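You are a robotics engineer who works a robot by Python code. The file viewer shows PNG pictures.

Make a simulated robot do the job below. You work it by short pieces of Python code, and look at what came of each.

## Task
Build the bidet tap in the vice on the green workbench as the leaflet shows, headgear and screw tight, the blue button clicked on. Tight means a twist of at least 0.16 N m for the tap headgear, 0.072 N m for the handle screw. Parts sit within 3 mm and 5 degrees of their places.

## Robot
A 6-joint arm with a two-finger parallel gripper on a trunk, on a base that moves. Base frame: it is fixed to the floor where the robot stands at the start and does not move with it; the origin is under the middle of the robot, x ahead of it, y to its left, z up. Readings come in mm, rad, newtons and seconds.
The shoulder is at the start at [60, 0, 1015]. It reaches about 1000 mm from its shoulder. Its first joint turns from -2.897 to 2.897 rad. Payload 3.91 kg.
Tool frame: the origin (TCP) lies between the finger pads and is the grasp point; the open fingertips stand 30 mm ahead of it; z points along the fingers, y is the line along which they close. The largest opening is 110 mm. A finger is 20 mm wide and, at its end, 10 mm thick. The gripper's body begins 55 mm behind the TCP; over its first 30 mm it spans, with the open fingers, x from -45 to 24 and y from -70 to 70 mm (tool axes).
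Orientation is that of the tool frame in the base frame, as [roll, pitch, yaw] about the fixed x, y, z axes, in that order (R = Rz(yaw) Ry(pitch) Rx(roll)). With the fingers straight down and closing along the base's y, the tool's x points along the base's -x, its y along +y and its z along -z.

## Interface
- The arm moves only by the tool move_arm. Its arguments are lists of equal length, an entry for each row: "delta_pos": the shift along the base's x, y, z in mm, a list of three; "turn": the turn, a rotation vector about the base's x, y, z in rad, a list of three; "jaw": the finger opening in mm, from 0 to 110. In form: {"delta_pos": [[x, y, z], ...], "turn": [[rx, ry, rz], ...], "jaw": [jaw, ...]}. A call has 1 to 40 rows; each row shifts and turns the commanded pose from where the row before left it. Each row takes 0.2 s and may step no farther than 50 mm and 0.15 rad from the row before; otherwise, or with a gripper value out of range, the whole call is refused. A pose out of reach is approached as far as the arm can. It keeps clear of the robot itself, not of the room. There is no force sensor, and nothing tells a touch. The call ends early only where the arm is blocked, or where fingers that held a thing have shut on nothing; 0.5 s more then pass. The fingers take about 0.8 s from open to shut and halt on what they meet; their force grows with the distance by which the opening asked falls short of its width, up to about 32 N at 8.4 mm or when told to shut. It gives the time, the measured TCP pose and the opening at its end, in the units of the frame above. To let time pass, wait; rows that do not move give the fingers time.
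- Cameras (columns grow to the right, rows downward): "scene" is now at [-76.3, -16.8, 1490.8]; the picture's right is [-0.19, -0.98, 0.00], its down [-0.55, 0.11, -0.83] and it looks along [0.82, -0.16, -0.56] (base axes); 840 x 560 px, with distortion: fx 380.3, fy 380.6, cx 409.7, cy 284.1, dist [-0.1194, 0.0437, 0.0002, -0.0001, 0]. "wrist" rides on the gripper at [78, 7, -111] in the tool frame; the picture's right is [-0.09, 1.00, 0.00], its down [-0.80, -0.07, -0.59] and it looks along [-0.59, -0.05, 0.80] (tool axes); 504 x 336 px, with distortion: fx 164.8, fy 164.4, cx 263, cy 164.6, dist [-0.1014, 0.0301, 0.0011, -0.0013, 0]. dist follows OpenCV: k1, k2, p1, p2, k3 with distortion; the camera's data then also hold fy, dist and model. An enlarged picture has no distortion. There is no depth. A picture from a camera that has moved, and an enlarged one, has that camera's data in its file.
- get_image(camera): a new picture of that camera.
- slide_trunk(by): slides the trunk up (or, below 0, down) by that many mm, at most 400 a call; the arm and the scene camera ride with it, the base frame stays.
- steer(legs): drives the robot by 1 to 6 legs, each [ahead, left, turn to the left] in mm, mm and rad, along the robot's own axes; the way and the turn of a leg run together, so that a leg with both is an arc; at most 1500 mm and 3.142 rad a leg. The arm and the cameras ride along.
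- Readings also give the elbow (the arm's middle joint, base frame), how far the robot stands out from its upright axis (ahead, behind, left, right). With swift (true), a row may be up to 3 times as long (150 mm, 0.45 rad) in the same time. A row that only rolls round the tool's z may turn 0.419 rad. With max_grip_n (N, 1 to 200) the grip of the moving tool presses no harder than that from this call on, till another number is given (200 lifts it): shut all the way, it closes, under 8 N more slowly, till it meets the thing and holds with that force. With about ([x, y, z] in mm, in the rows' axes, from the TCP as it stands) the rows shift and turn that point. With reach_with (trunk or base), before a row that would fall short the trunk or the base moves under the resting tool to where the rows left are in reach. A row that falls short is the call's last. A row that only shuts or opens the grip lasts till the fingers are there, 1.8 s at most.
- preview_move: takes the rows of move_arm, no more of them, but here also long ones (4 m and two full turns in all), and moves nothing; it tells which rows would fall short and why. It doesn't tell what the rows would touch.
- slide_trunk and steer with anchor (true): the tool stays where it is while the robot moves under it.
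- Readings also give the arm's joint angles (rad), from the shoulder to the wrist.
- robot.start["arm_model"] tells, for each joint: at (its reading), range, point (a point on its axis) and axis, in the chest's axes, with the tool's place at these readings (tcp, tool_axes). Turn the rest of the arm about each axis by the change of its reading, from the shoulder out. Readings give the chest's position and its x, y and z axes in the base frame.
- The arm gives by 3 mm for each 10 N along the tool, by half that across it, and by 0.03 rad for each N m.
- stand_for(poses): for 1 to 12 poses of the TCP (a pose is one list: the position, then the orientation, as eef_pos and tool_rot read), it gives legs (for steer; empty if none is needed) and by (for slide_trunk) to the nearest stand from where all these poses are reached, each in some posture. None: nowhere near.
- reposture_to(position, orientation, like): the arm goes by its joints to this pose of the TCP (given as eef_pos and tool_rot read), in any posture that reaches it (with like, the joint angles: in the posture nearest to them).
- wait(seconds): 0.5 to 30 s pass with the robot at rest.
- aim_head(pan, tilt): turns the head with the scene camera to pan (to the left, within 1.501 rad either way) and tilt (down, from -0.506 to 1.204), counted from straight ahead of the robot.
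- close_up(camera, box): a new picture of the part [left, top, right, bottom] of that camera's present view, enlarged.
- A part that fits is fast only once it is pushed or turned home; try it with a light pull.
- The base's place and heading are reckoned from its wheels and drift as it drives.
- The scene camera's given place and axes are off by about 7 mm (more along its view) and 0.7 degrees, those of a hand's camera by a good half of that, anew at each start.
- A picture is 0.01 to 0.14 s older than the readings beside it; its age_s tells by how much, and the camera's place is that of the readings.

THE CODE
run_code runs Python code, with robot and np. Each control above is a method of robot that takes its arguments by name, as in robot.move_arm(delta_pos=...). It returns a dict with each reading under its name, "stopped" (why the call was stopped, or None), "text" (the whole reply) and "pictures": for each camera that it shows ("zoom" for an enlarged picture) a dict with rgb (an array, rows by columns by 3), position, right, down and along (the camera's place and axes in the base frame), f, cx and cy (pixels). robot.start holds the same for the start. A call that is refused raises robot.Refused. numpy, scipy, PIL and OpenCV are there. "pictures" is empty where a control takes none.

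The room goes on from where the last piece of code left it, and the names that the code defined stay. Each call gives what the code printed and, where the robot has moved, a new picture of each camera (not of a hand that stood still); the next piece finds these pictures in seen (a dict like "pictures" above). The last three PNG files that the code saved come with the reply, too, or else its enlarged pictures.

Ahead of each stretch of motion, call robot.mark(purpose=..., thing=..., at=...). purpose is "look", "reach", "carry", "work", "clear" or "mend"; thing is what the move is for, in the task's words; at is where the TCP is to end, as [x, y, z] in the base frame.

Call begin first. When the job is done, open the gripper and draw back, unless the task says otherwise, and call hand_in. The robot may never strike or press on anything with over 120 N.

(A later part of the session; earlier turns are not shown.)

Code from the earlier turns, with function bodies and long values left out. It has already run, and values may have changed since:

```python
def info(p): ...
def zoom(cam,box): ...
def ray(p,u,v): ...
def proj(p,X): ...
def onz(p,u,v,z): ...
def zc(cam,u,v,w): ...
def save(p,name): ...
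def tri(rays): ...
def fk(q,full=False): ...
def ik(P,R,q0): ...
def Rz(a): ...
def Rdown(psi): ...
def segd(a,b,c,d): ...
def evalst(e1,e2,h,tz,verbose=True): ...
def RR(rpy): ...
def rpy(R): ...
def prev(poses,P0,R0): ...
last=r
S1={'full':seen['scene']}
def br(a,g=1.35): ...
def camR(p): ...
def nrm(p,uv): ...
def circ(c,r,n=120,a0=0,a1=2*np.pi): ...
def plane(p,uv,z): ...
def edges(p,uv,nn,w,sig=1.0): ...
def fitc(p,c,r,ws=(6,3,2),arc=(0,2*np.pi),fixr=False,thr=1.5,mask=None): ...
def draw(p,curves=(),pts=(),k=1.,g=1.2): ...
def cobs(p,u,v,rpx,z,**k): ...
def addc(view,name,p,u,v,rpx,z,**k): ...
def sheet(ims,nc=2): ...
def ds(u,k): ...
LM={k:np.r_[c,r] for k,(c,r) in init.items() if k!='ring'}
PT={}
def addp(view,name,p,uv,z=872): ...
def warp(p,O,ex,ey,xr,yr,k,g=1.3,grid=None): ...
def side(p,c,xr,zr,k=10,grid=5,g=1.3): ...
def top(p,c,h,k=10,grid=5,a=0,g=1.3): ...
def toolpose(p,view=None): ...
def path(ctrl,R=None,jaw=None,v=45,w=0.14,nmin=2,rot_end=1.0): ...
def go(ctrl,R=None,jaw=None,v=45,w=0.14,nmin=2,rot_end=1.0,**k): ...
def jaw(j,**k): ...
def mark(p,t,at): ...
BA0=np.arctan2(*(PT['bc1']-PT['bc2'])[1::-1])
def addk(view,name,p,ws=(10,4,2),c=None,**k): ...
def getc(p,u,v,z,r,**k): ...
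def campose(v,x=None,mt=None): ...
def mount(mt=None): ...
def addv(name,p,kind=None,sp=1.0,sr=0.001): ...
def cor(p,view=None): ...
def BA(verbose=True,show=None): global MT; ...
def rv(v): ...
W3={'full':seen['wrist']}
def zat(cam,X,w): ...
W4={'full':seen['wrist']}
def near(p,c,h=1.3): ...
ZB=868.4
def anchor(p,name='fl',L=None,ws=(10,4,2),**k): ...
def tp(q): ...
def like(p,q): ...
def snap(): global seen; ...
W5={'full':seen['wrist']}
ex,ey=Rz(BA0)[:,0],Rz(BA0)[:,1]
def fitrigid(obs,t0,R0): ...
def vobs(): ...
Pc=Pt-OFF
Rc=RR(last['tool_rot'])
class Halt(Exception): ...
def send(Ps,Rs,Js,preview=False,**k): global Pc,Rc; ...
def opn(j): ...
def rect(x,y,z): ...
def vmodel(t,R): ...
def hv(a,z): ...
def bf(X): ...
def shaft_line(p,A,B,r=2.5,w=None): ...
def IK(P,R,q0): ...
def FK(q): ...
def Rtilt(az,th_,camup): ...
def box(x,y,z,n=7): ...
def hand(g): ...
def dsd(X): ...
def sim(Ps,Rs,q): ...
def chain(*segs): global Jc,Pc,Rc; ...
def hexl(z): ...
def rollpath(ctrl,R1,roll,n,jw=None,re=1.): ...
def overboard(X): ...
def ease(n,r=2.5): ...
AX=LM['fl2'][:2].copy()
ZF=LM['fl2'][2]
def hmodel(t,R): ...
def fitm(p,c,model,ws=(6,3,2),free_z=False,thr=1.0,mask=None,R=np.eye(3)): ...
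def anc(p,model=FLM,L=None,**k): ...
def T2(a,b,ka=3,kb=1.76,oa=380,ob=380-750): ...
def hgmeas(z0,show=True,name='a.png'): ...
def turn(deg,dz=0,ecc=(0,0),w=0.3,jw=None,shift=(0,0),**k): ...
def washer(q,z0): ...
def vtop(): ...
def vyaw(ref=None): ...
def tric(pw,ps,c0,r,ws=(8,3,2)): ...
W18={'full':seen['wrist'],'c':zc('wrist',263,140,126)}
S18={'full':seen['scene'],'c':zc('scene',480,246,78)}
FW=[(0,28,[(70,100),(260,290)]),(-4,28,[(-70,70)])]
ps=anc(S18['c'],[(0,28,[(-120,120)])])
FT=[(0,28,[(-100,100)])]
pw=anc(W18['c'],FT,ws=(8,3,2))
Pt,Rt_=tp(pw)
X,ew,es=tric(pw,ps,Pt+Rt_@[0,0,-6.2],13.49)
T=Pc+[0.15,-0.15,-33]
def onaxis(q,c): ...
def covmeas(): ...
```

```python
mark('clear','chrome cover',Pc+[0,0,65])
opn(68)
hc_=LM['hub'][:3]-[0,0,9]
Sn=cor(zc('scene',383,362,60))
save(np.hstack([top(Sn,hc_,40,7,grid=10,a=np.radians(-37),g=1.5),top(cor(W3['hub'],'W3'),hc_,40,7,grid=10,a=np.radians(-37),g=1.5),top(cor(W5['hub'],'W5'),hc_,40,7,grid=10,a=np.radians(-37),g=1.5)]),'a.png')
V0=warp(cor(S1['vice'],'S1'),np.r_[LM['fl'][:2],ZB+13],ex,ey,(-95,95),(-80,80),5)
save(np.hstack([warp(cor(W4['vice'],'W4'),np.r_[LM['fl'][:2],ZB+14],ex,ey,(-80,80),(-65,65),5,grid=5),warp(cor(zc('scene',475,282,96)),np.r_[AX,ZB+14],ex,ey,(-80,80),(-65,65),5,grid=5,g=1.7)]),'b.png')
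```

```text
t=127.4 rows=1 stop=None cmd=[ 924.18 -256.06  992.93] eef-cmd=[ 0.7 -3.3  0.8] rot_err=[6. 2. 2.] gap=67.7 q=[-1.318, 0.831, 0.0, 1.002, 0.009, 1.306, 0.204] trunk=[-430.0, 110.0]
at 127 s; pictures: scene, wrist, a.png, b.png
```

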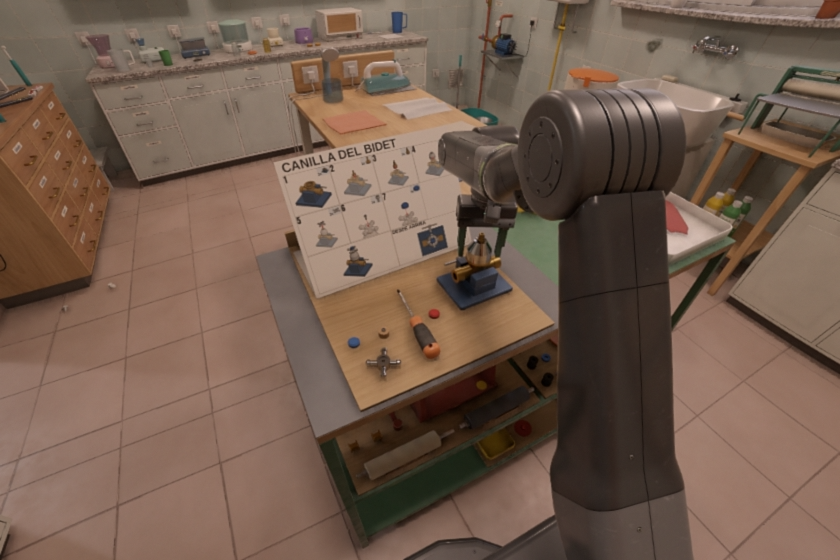

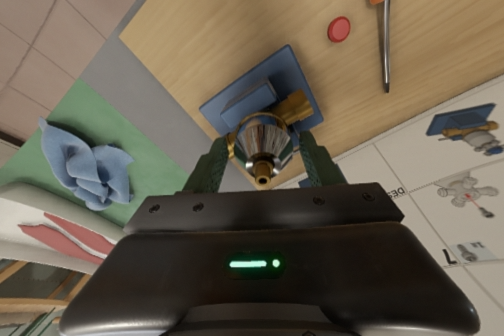

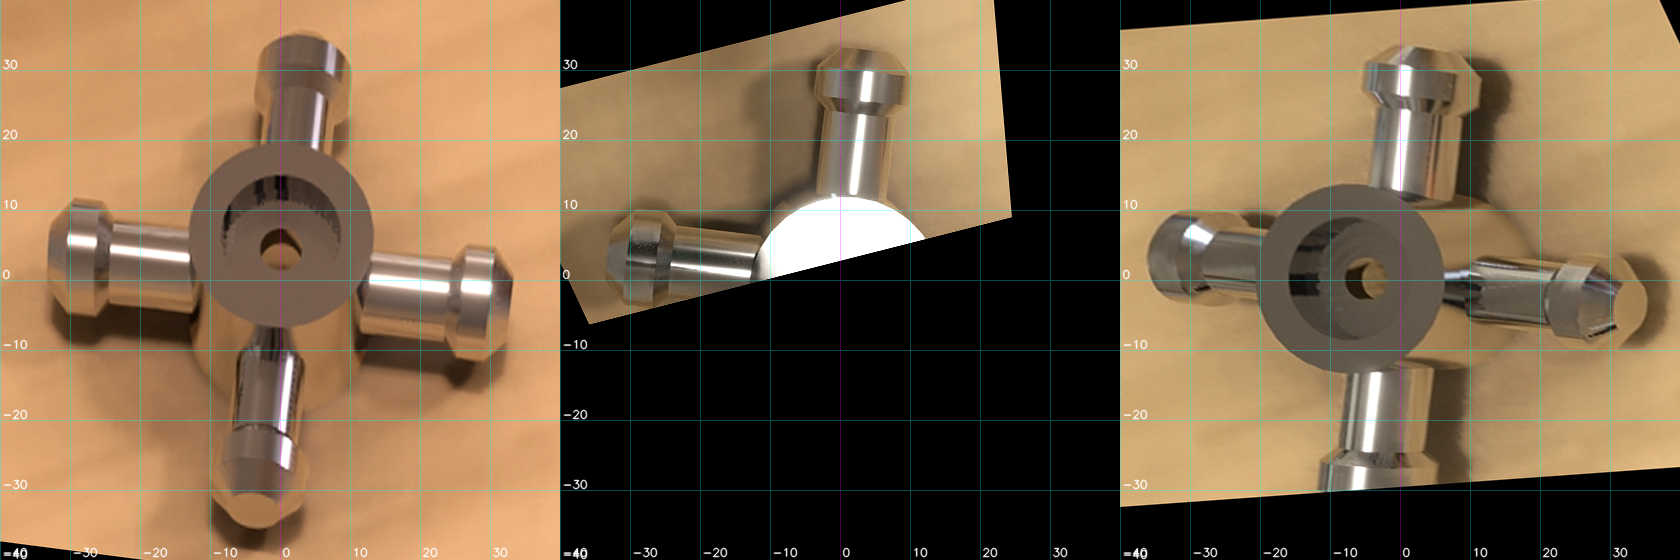

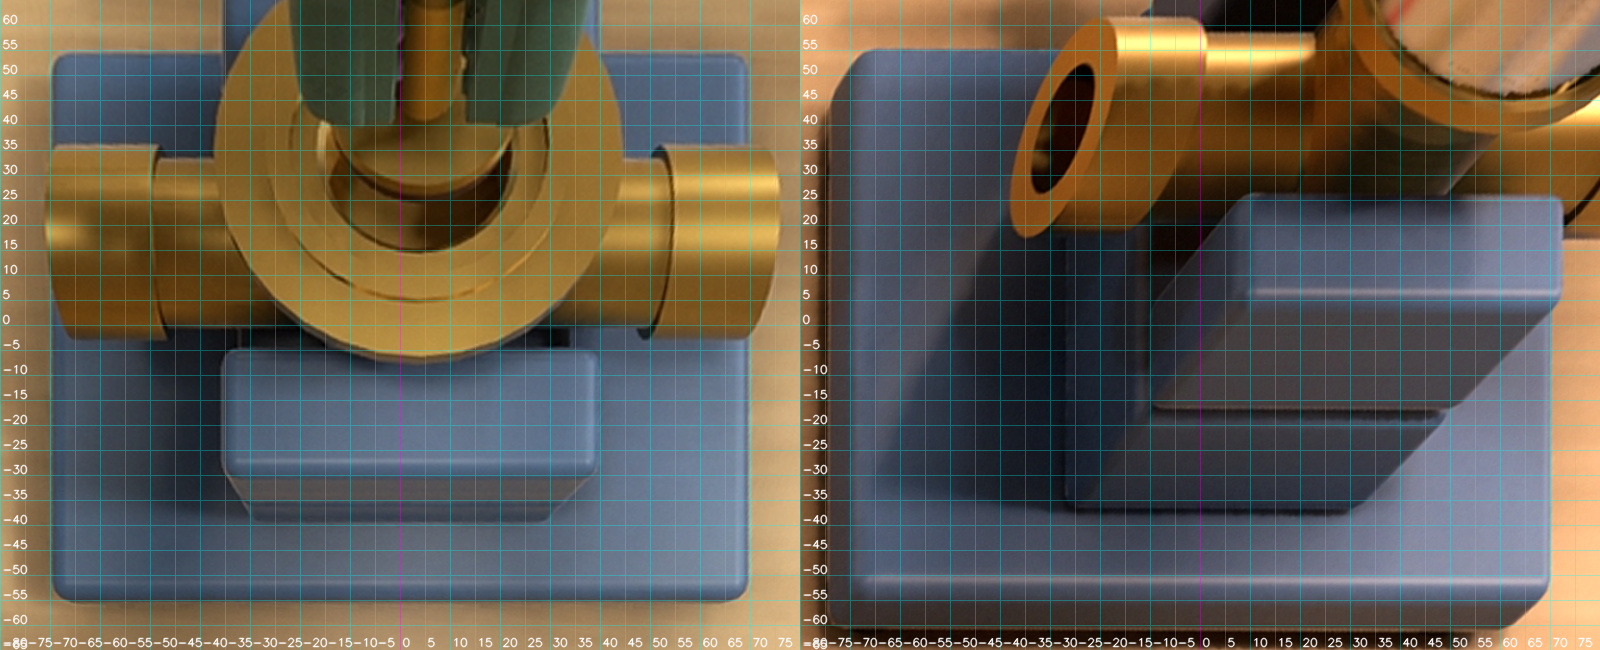

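```python
OFF2=np.array([-0.3,-2.2,0.8])
T=np.r_[LM['hub'][:2],922]-OFF2
mark('reach','cross handle',T-[0,0,20])
rows=path([Pc+[0,0,115],Pc+[0,0,85],np.r_[T[:2],1040],T],Rdown(np.radians(-178.5)),v=40,jaw=52)
print(np.round([[np.linalg.norm(P[:2]-Pc[:2]),P[2]-30-ZF] for P in rows[0]]).T)
Ps,Rs,Js=rows;Js[:3]=[68]*3
send(Ps,Rs,Js);snap()
W19={'full':seen['wrist']};W19['c']=zat('wrist',LM['hub'][:3]-[0,0,5],100)
pw=cor(W19['c']);c,r,e=fitc(pw,LM['hub'][:3],13.,ws=(12,4,2));Pt,Rt_=tp(pw)
print(c-LM['hub'][:3],r,len(e),'in tool',Rt_.T@(c-Pt),c-Pt,'tool-cmd',Pt-Pc)
save(np.hstack([draw(pw,[],[e],k=2)[:640],top(pw,c-[0,0,9],40,8,grid=10,a=np.radians(-43.5))]),'a.png')
```

```text
[[  0.   1.  12.  49.  87. 124. 161. 196. 230. 261. 284. 291. 291.]
 [ 12.  35.  71.  79.  73.  63.  50.  34.  16.  -8. -38. -60. -68.]]
t=131.2 rows=13 stop=None cmd=[ 633.34 -272.86  921.2 ] eef-cmd=[-1.2 -2.2  0.9] rot_err=[ 4. -1.  3.] gap=51.6 q=[-1.819, 0.646, 0.0, 1.583, 0.002, 0.906, 1.464] trunk=[-430.0, 110.0]
[ 0.3842675  -2.38815941  0.        ] 12.974389130649572 113 in tool [-0.48306175 -0.69662289 35.82691257] [  0.51759276  -0.56084786 -35.82881304] tool-cmd [-0.43332526 -4.02731156  1.81826566]
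at 131 s; pictures: scene, wrist, a.png
```

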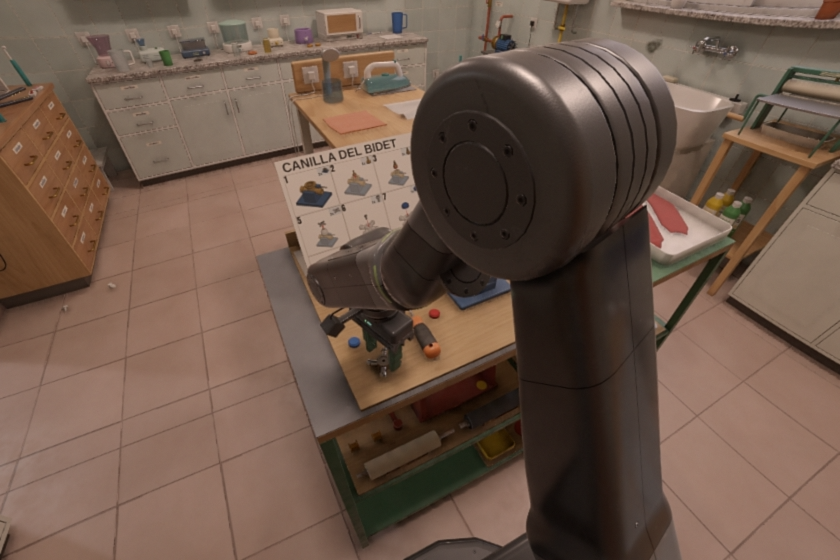

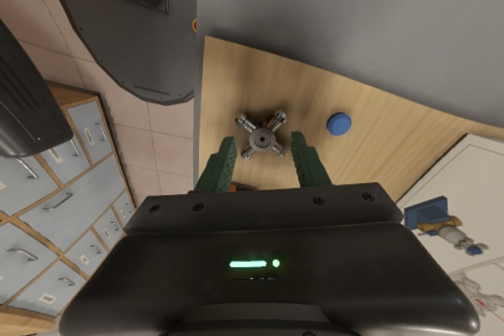

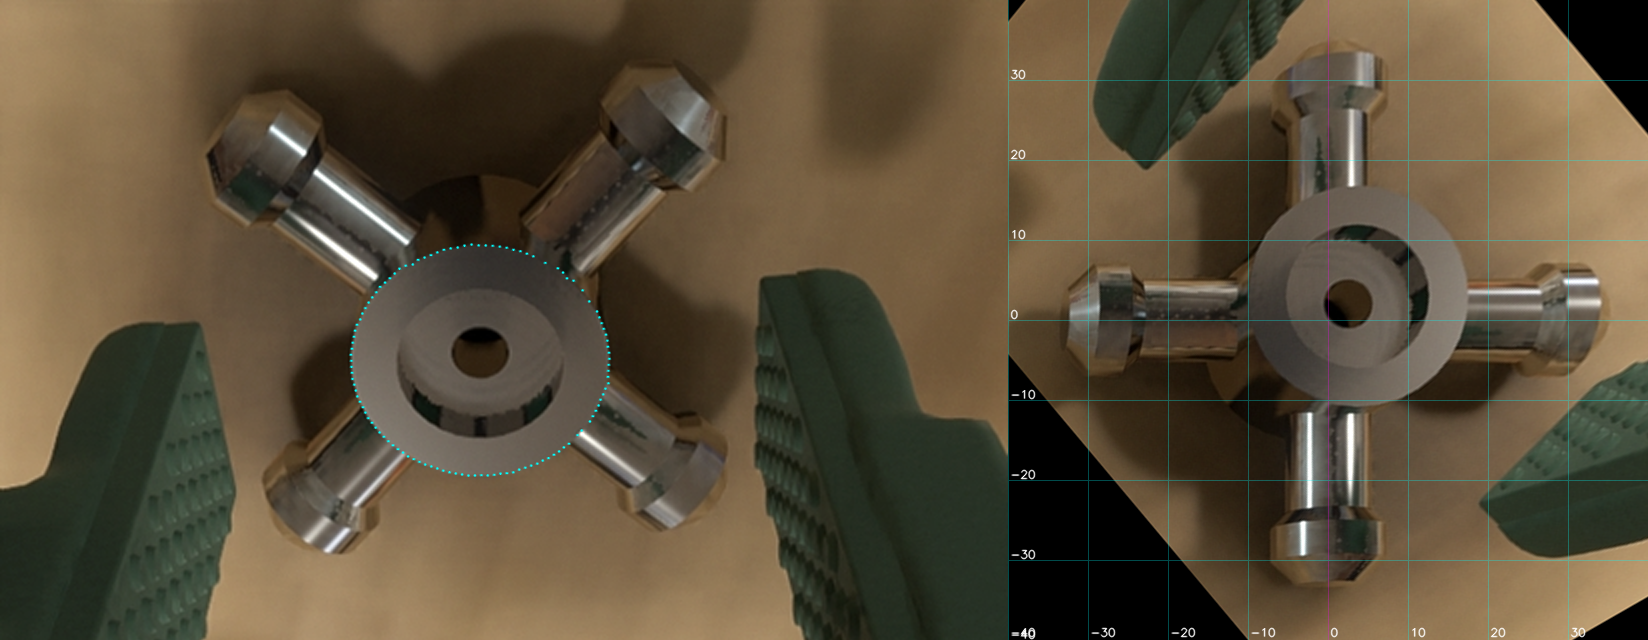

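```python
T=Pc+[0.6,-0.55,-20.5];mark('reach','cross handle',T)
go([T],v=9)
jaw(0,max_grip_n=30)
if not 24<last['finger_gap']<38: raise Halt('grip')
T=np.r_[AX,ZF+59.3+5+34.4]-[0.5,-2.2,1.0];mark('carry','cross handle',T-[0,0,17])
rows=path([np.r_[Pc[:2],1050],np.r_[Pc[:2]*.5+T[:2]*.5,1080],np.r_[T[:2],1105],T],Rdown(BA0-np.radians(135.15)),v=38)
print(np.round([[np.linalg.norm(P[:2]-T[:2]),P[2]-34.4-ZF] for P in rows[0]]).T)
send(*rows);
```

```text
t=132.4 rows=4 stop=None cmd=[ 633.94 -273.41  900.7 ] eef-cmd=[ 0.6 -1.2  0.1] rot_err=[ 4. -1.  3.] gap=51.6 q=[-1.817, 0.684, 0.0, 1.595, 0.002, 0.857, 1.463] trunk=[-430.0, 110.0]
t=133.7 rows=1 stop=None cmd=[ 633.94 -273.41  900.7 ] eef-cmd=[ 0.7 -2.9  1.1] rot_err=[ 4. -2.  3.] gap=32.4 q=[-1.817, 0.682, 0.0, 1.599, -0.002, 0.853, 1.464] trunk=[-430.0, 110.0]
[[290. 288. 278. 258. 231. 200. 165. 130.  93.  56.  19.   1.   0.]
 [-85. -63. -27.   5.  31.  51.  66.  77.  85.  88.  84.  71.  63.]]
t=137.3 rows=13 stop=None cmd=[ 924.03 -255.91 1056.63] eef-cmd=[ 0.2 -2.1  0.3] rot_err=[ 4.  6. -0.] gap=32.4 q=[-1.318, 0.782, 0.0, 0.904, 0.009, 1.45, 0.517] trunk=[-430.0, 110.0]
at 137 s; pictures: scene, wrist
```

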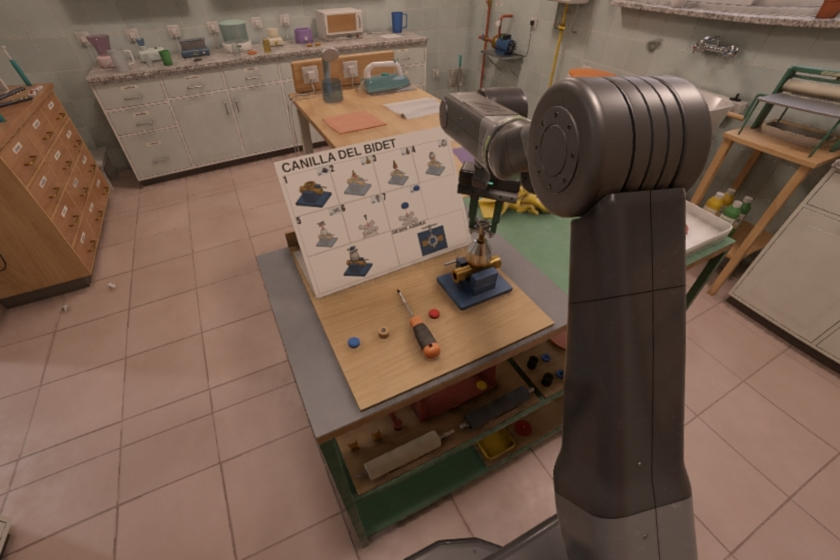

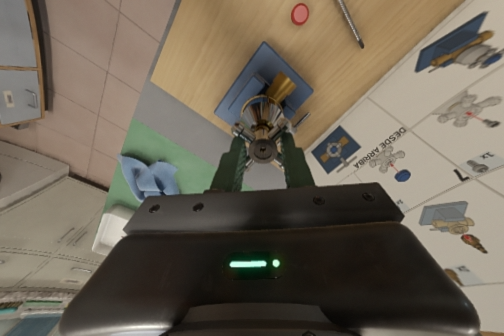

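```python
W20={'full':seen['wrist'],'c':zc('wrist',263,132,120)};S20={'full':seen['scene'],'c':zc('scene',481,242,84)}
FS=[(0,28,[(-70,70)]),(-4,28,[(-80,80)])]
pw=anc(W20['c'],FT,ws=(8,3,2));ps=anc(S20['c'],FS,ws=(4,2,2))
Pt,Rt_=tp(pw);X,ew,es=tric(pw,ps,Pt+Rt_@[0,0,15.6],13.)
print('top rel',X-np.r_[AX,ZF],'bottom rel',X+18.8*Rt_[:,2]-np.r_[AX,ZF],'in tool',Rt_.T@(X-Pt),'tool-cmd',Pt-Pc)
cb=[circ(X-[0,0,18.8],13)]
save(sheet([draw(pw,cb,[pw['e'],ew],k=3,g=1.5)[:,380:1130],draw(ps,cb+[circ(np.r_[AX,ZF+59.3],3.1)],[ps['e'],es],g=1.7,k=1.76)[:,380:1130]]),'a.png')
save(np.hstack([top(p,X-[0,0,9],40,8,grid=10,a=BA0,g=1.6) for p in(pw,ps)]),'b.png')
```

```text
anchor [-1.19 -1.13  0.  ] 39
anchor [-0.39 -0.11  0.  ] 98
r 12.79 13.02 108 109 [0.22, 0.22]
top rel [-2.16815483 -0.7150814  85.80270423] bottom rel [-2.23298489 -0.62058732 67.00305349] in tool [ 0.64504749  0.22716591 13.26822273] tool-cmd [-0.94491064 -2.88852703  1.36881284]
at 137 s; pictures: a.png, b.png
```

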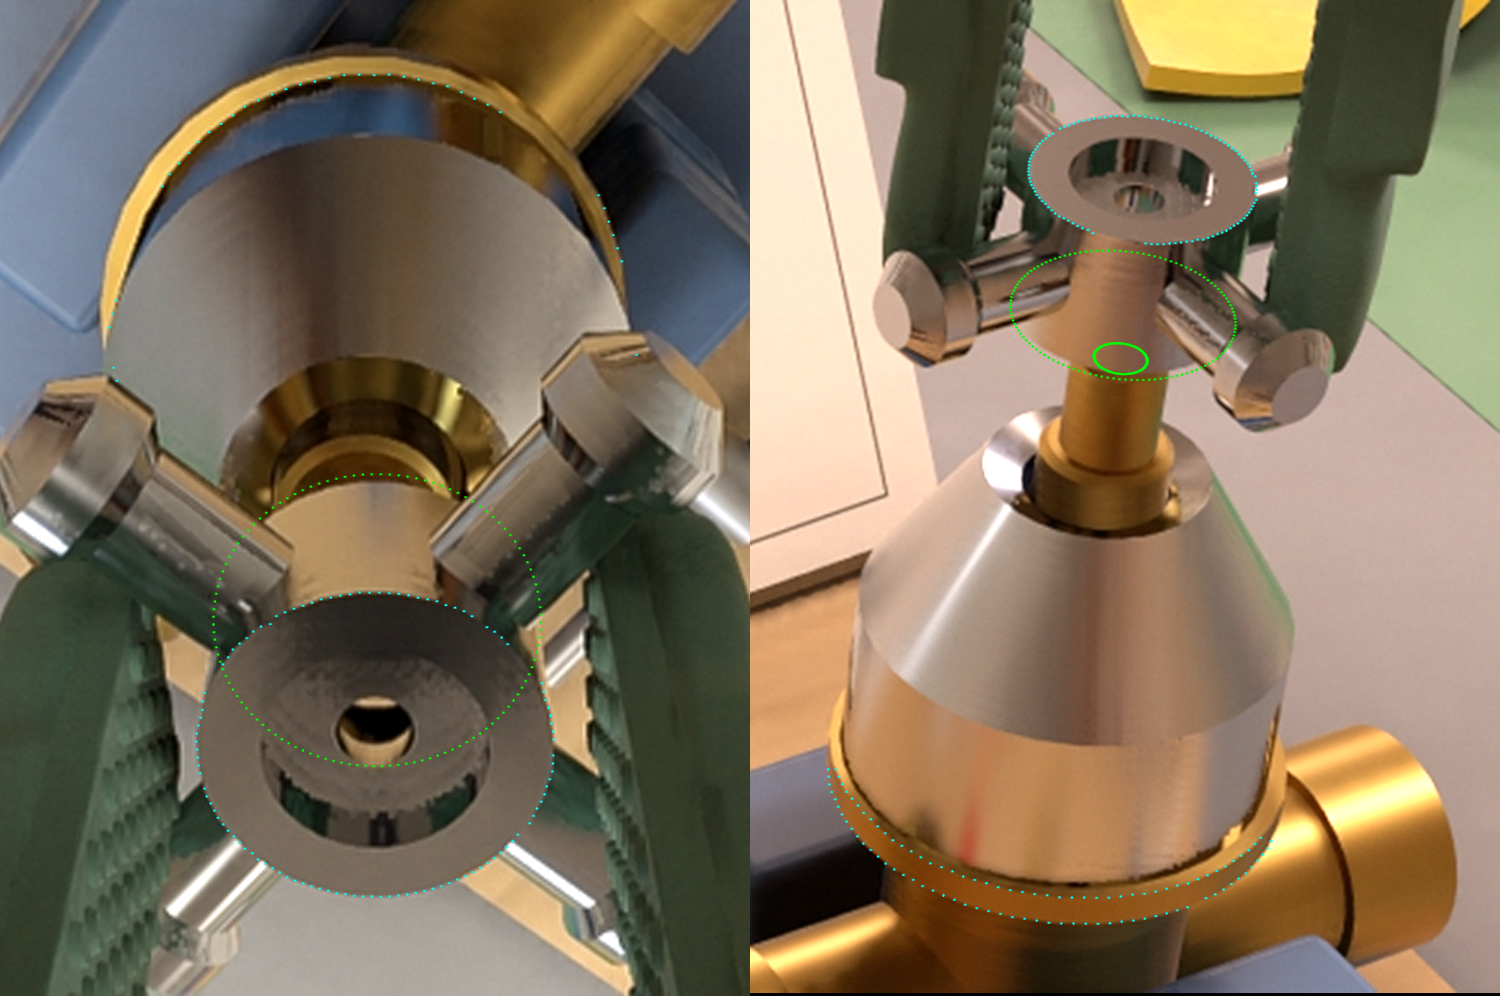

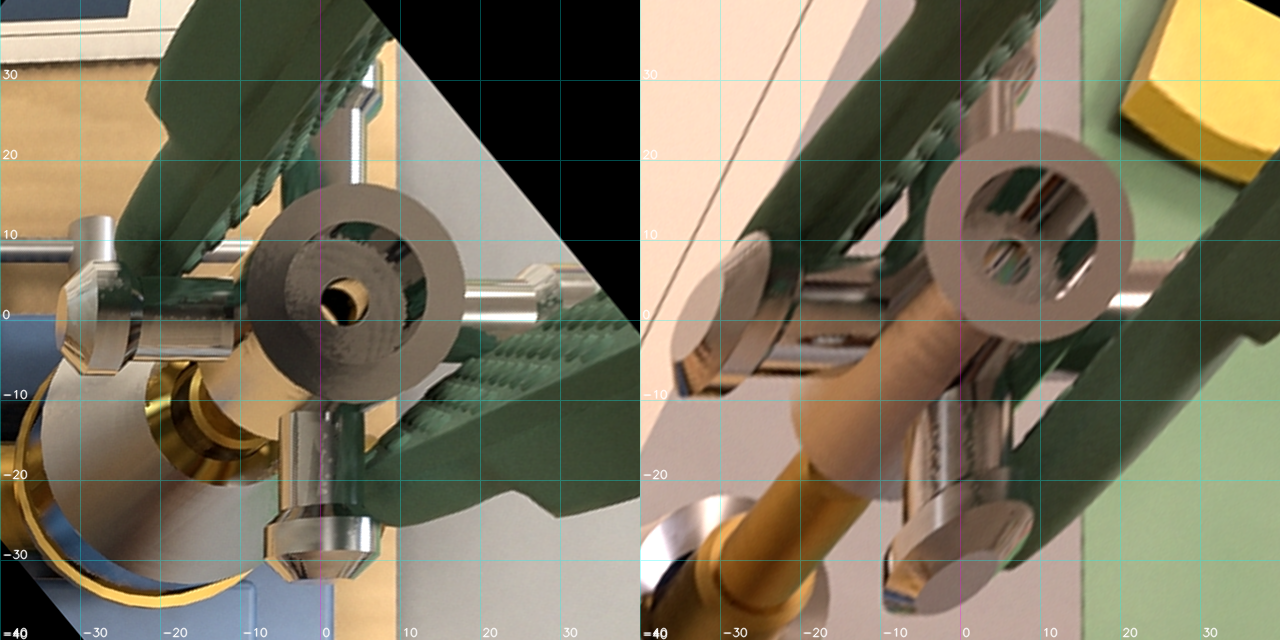

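```python
def anc2(p,model,L=None,span=2.,**k):
    L=np.r_[AX,ZF] if L is None else np.array(L[:3]);q=cor(p);out=[]
    for dx in np.arange(-span,span+.1,1.):
        for dy in np.arange(-span,span+.1,1.):
            try: c,e=fitm(q,L+[dx,dy,0],model,ws=(2,1.5),**k);out.append((len(e),c,e))
            except Exception: pass
    out.sort(key=lambda a:-a[0]);n,c,e=out[0];print('anchor',[(a[0],(L-a[1])[:2].round(2).tolist()) for a in out[:5]])
    q['position']=q['position']+L-c;q['e']=e;return q
FB=[(0,28,[(-100,100)]),(-4,28,[(-60,60)])]
pw=anc2(W20['c'],FB)
Pt,Rt_=tp(pw);X,ew,es=tric(pw,ps,Pt+Rt_@[0,0,15.6],13.)
print('top rel',X-np.r_[AX,ZF],'bottom rel',X+18.8*Rt_[:,2]-np.r_[AX,ZF],'in tool',Rt_.T@(X-Pt),'tool-cmd',Pt-Pc)
cb=[circ(X-[0,0,18.8],13)]
save(sheet([draw(pw,cb,[pw['e'],ew],k=3,g=1.5)[:,380:1130],draw(ps,cb+[circ(np.r_[AX,ZF+59.3],3.1)],[ps['e'],es],g=1.7,k=1.76)[:,380:1130]]),'a.png')
p19=cor(W19['c']);c19=fitc(p19,LM['hub'][:3],13.,ws=(12,4,2))[0]
save(draw(p19,[circ(c19-[0,0,18.8],13)],k=3,g=2.2)[200:800,400:1100],'b.png')
```

```text
anchor [(76, [0.08, 0.45]), (75, [0.1, 0.44]), (69, [-1.93, -1.59]), (61, [-2.18, -1.22]), (54, [-1.29, 0.88])]
r 13.03 13.01 108 109 [0.01, 0.01]
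top rel [ 0.50665514  1.23455391 83.59652155] bottom rel [ 0.44182509  1.32904798 64.79687081] in tool [-0.77517446 -0.09944252 15.47138382] tool-cmd [ 0.32527175 -1.3095689   1.36881284]
at 137 s; pictures: a.png, b.png
```

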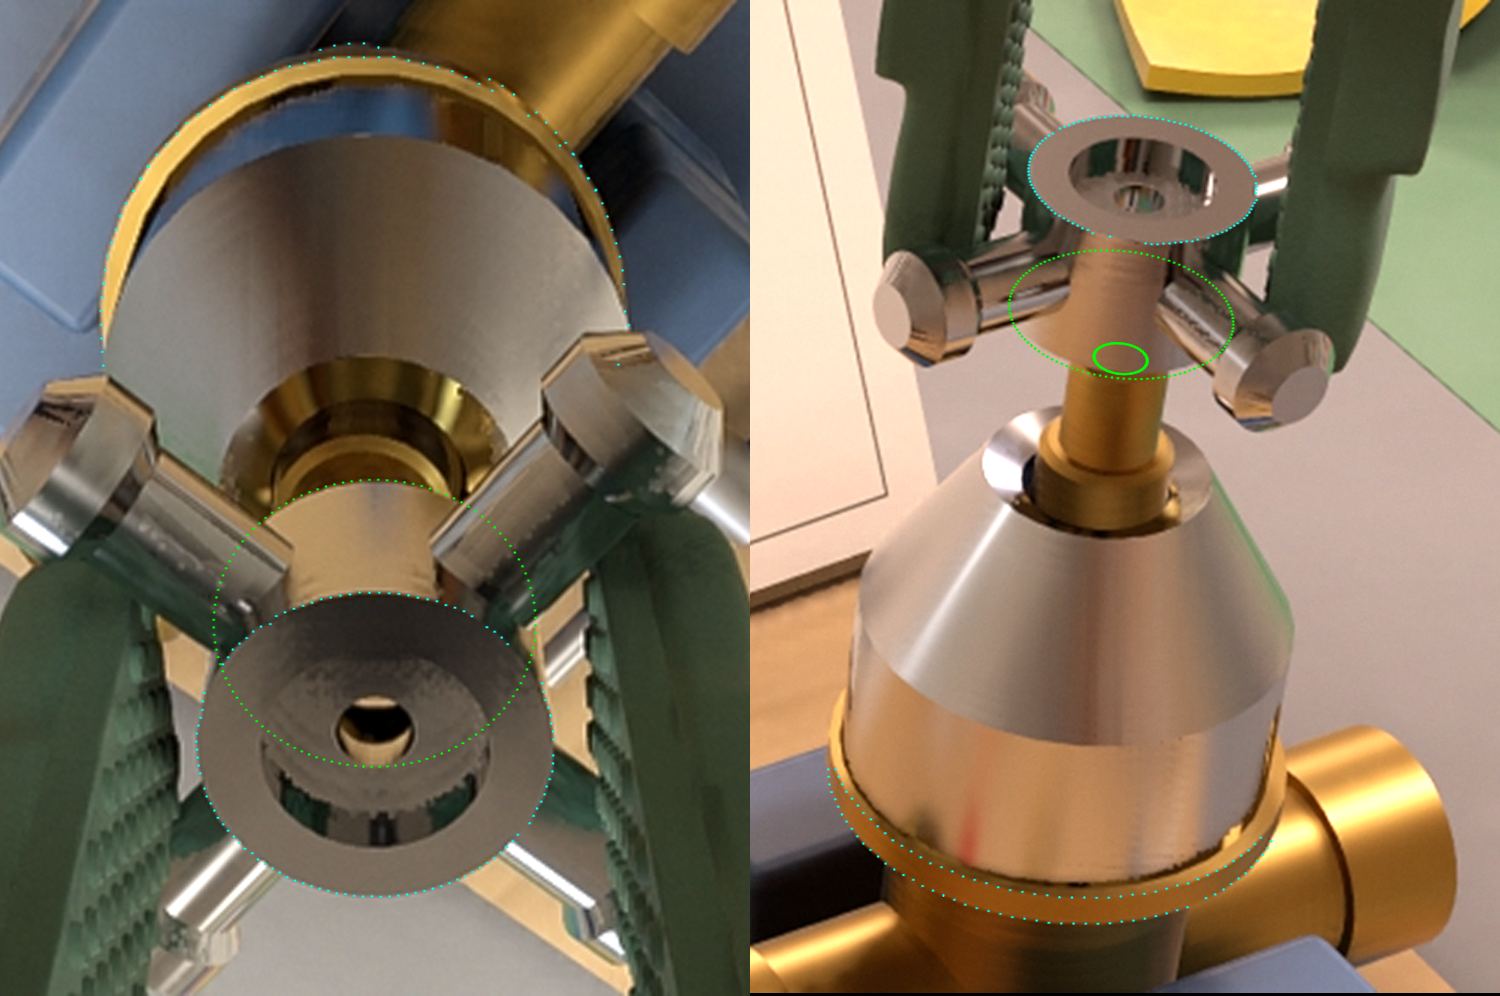

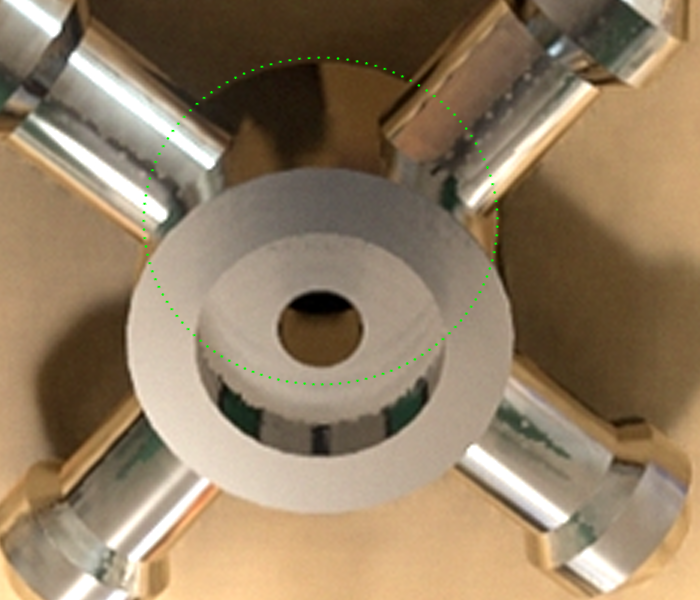

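```python
T=Pc+[-0.45,-1.3,-4.5];go([T],v=3);snap()
def hubmeas(zt=15.5):
    pw=anc2(zc('wrist',263,132,120),FB);ps=anc(zc('scene',481,242,84),FS,ws=(4,2,2))
    Pt,Rt_=tp(pw);X,ew,es=tric(pw,ps,Pt+Rt_@[-0.7,0,zt],13.)
    print('top rel',(X-np.r_[AX,ZF]).round(2),'in tool',(Rt_.T@(X-Pt)).round(2),'tool-cmd',(Pt-Pc).round(2))
    save(sheet([draw(pw,[],[pw['e'],ew],k=3,g=1.5)[:,380:1130],draw(ps,[],[ps['e'],es],g=1.7,k=1.76)[:,380:1130]]),'a.png')
    return X-np.r_[AX,ZF]
d=hubmeas()
```

```text
t=138.0 rows=2 stop=None cmd=[ 923.58 -257.21 1052.13] eef-cmd=[-0.2 -2.1  0.1] rot_err=[ 4.  6. -0.] gap=32.4 q=[-1.318, 0.78, 0.0, 0.918, 0.009, 1.438, 0.517] trunk=[-430.0, 110.0]
anchor [(70, [-0.95, 0.87]), (54, [-1.83, -1.11]), (52, [-1.87, 0.68]), (50, [-2.21, 1.83]), (49, [-0.81, 0.85])]
anchor [-0.41 -0.11  0.  ] 98
r 13.01 13.02 107 109 [0.03, 0.03]
top rel [-0.75 -0.12 80.04] in tool [-0.62 -0.07 15.22] tool-cmd [-0.34 -1.34  2.06]
at 138 s; pictures: scene, wrist, a.png
```

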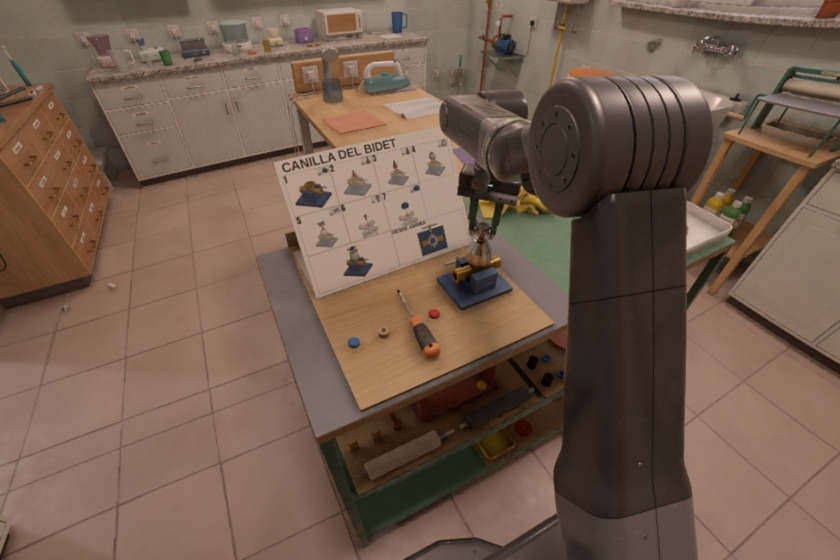

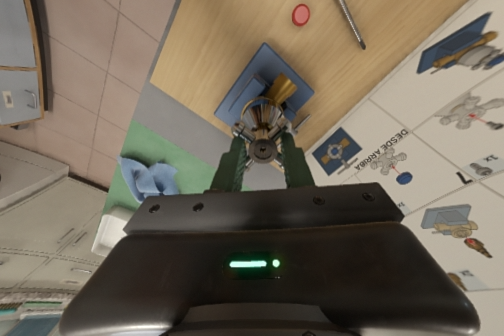

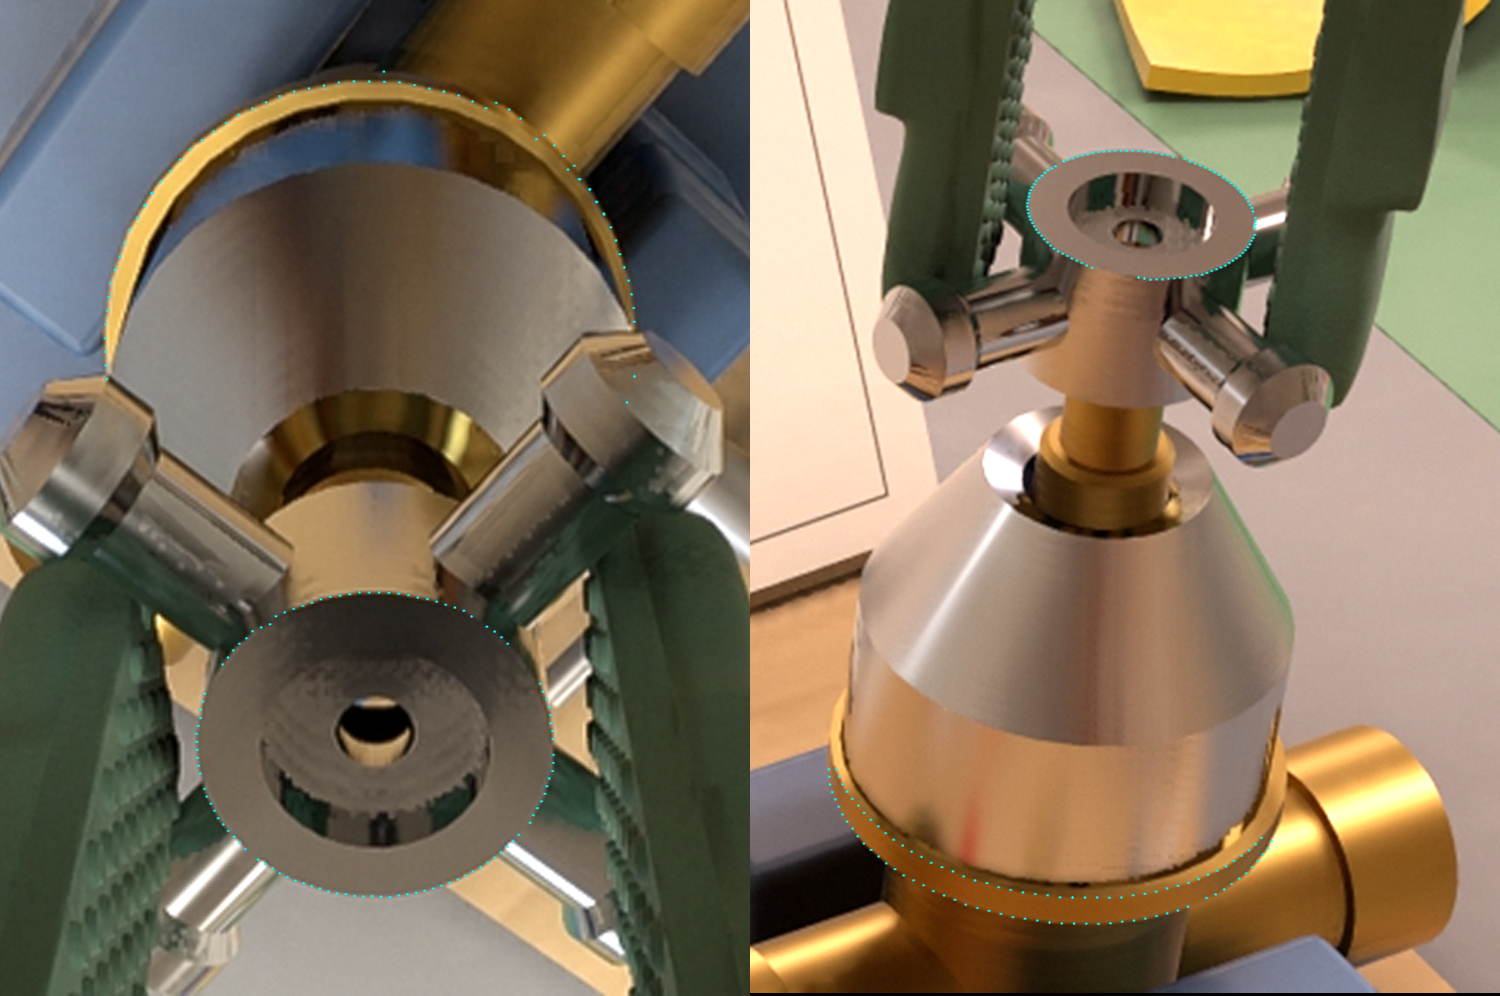

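```python
T=Pc+[0.45,0.0,-17];mark('carry','cross handle',T)
go([np.r_[T[:2],Pc[2]-1],T],v=3);snap()
d=hubmeas()
```

```text
t=139.9 rows=9 stop=None cmd=[ 924.03 -257.21 1035.13] eef-cmd=[-0.5 -1.5  3. ] rot_err=[ 5.  4. -0.] gap=32.4 q=[-1.318, 0.791, 0.0, 0.942, 0.007, 1.401, 0.518] trunk=[-430.0, 110.0]
anchor [(73, [-0.99, 0.76]), (50, [-1.98, 0.58]), (49, [-2.0, -1.0]), (48, [-0.14, 1.72]), (48, [-1.01, 0.65])]
anchor [-0.35 -0.05  0.  ] 97
r 12.94 13.06 107 112 [0.0, 0.0]
top rel [-0.46 -0.49 65.41] in tool [-0.24 -0.06 14.59] tool-cmd [-0.18 -1.53  3.8 ]
at 140 s; pictures: scene, wrist, a.png
```

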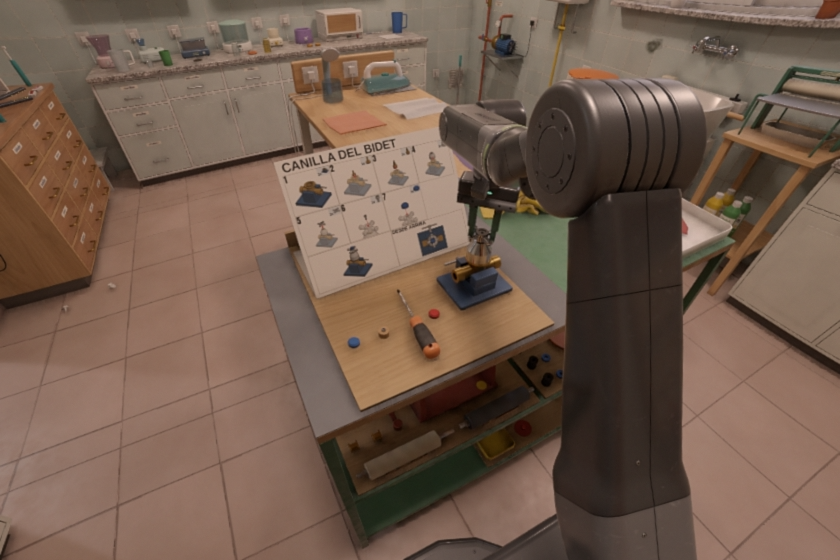

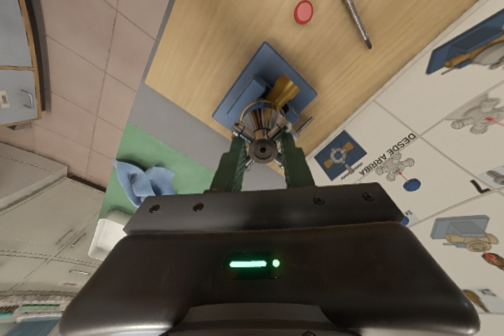

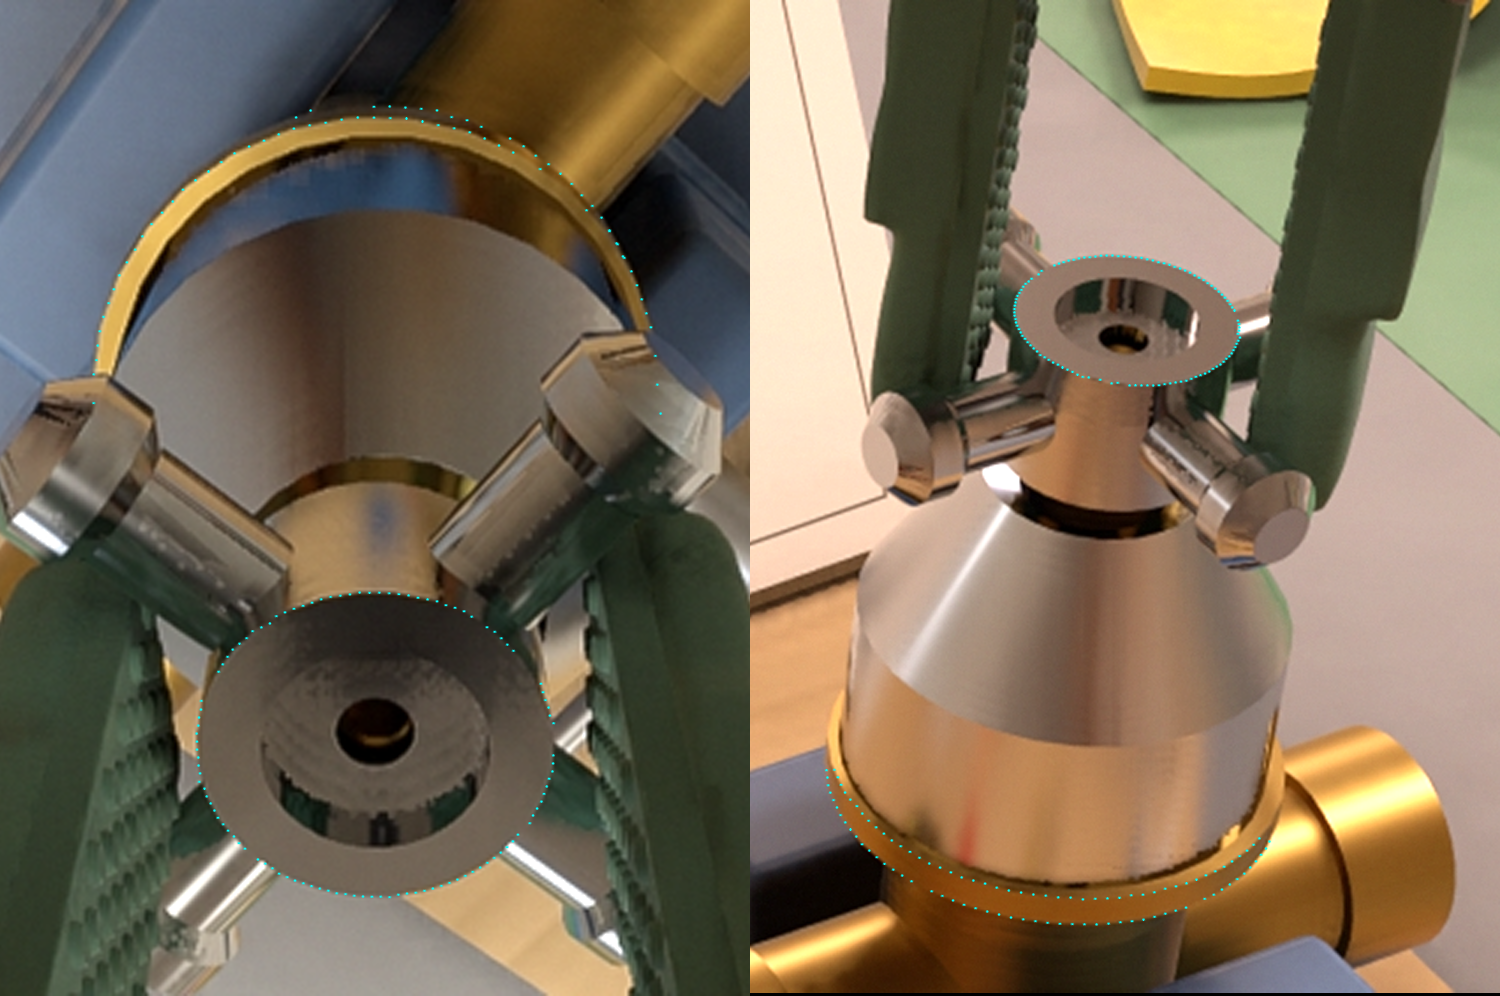

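```python
mark('clear','cross handle',Pc+[0,0,30])
send([Pc+[0.3,0.4,1.6]],[Rc],[0])
opn(50)
T=np.r_[LM['holder'][:2],LM['holder'][2]+30+10]-[-0.6,-1.7,1.5]
mark('reach','handle screw',T-[0,0,9])
Ps,Rs,Js=path([Pc+[0,0,60],Pc+[0,0,45],np.r_[T[:2],1060],T],None,v=36,jaw=16)
u=np.r_[0,0,ease(len(Ps)-2)];ang=np.radians(-90)-(BA0-np.radians(135.15));Rs=[Rz(ang*a)@Rc for a in u];Js[:3]=[50]*3
print(np.round([[np.linalg.norm(P[:2]-Pc[:2]),P[2]-30-ZF] for P in Ps]).T)
send(Ps,Rs,Js);snap()
W21={'full':seen['wrist']};W21['c']=zc('wrist',263,135,84);W21['b']=zat('wrist',LM['blue'],84);W21['t']=zat('wrist',PT['sdtip'],84)
pw=cor(W21['c']);c,r,e=fitc(pw,LM['holder'][:3],11.,ws=(12,4,2));Pt,Rt_=tp(pw)
print(c-LM['holder'][:3],r,len(e),'in tool',Rt_.T@(c-Pt),c-Pt,'tool-cmd',Pt-Pc)
save(sheet([draw(pw,[],[e],k=1.6),draw(cor(W21['b']),[circ(LM['blue'],9)],k=1.6),draw(cor(W21['t']),[PT['sdtip']],k=1.6)]),'a.png')
```

```text
t=140.2 rows=1 stop=None cmd=[ 924.33 -256.81 1036.73] eef-cmd=[-0.8 -1.9  1.4] rot_err=[ 5.  4. -0.] gap=32.4 q=[-1.318, 0.792, 0.0, 0.942, 0.005, 1.403, 0.518] trunk=[-430.0, 110.0]
t=141.0 rows=1 stop=None cmd=[ 924.33 -256.81 1036.73] eef-cmd=[-0.8 -1.7 -0.1] rot_err=[3. 2. 5.] gap=50.9 q=[-1.319, 0.792, 0.0, 0.942, 0.005, 1.403, 0.515] trunk=[-430.0, 110.0]
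[[  0.   4.  36.  71. 106. 139. 170. 199. 224. 240. 243. 244.]
 [ 55.  76.  85.  80.  69.  56.  40.  19.  -7. -39. -60. -67.]]
t=143.9 rows=12 stop=None cmd=[ 683.93 -217.55  921.63] eef-cmd=[-1.3 -2.7 -1.4] rot_err=[1. 7. 2.] gap=15.6 q=[-1.731, 0.763, 0.0, 1.361, 0.007, 1.016, -0.169] trunk=[-430.0, 110.0]
[ 0.11835415 -0.55088016  0.        ] 11.027688757280034 80 in tool [-0.48202951 -0.73237825 40.09898421] [  0.50994422   0.51528693 -40.10201617] tool-cmd [-0.99159007 -2.76616709  1.60201617]
at 144 s; pictures: scene, wrist, a.png
```

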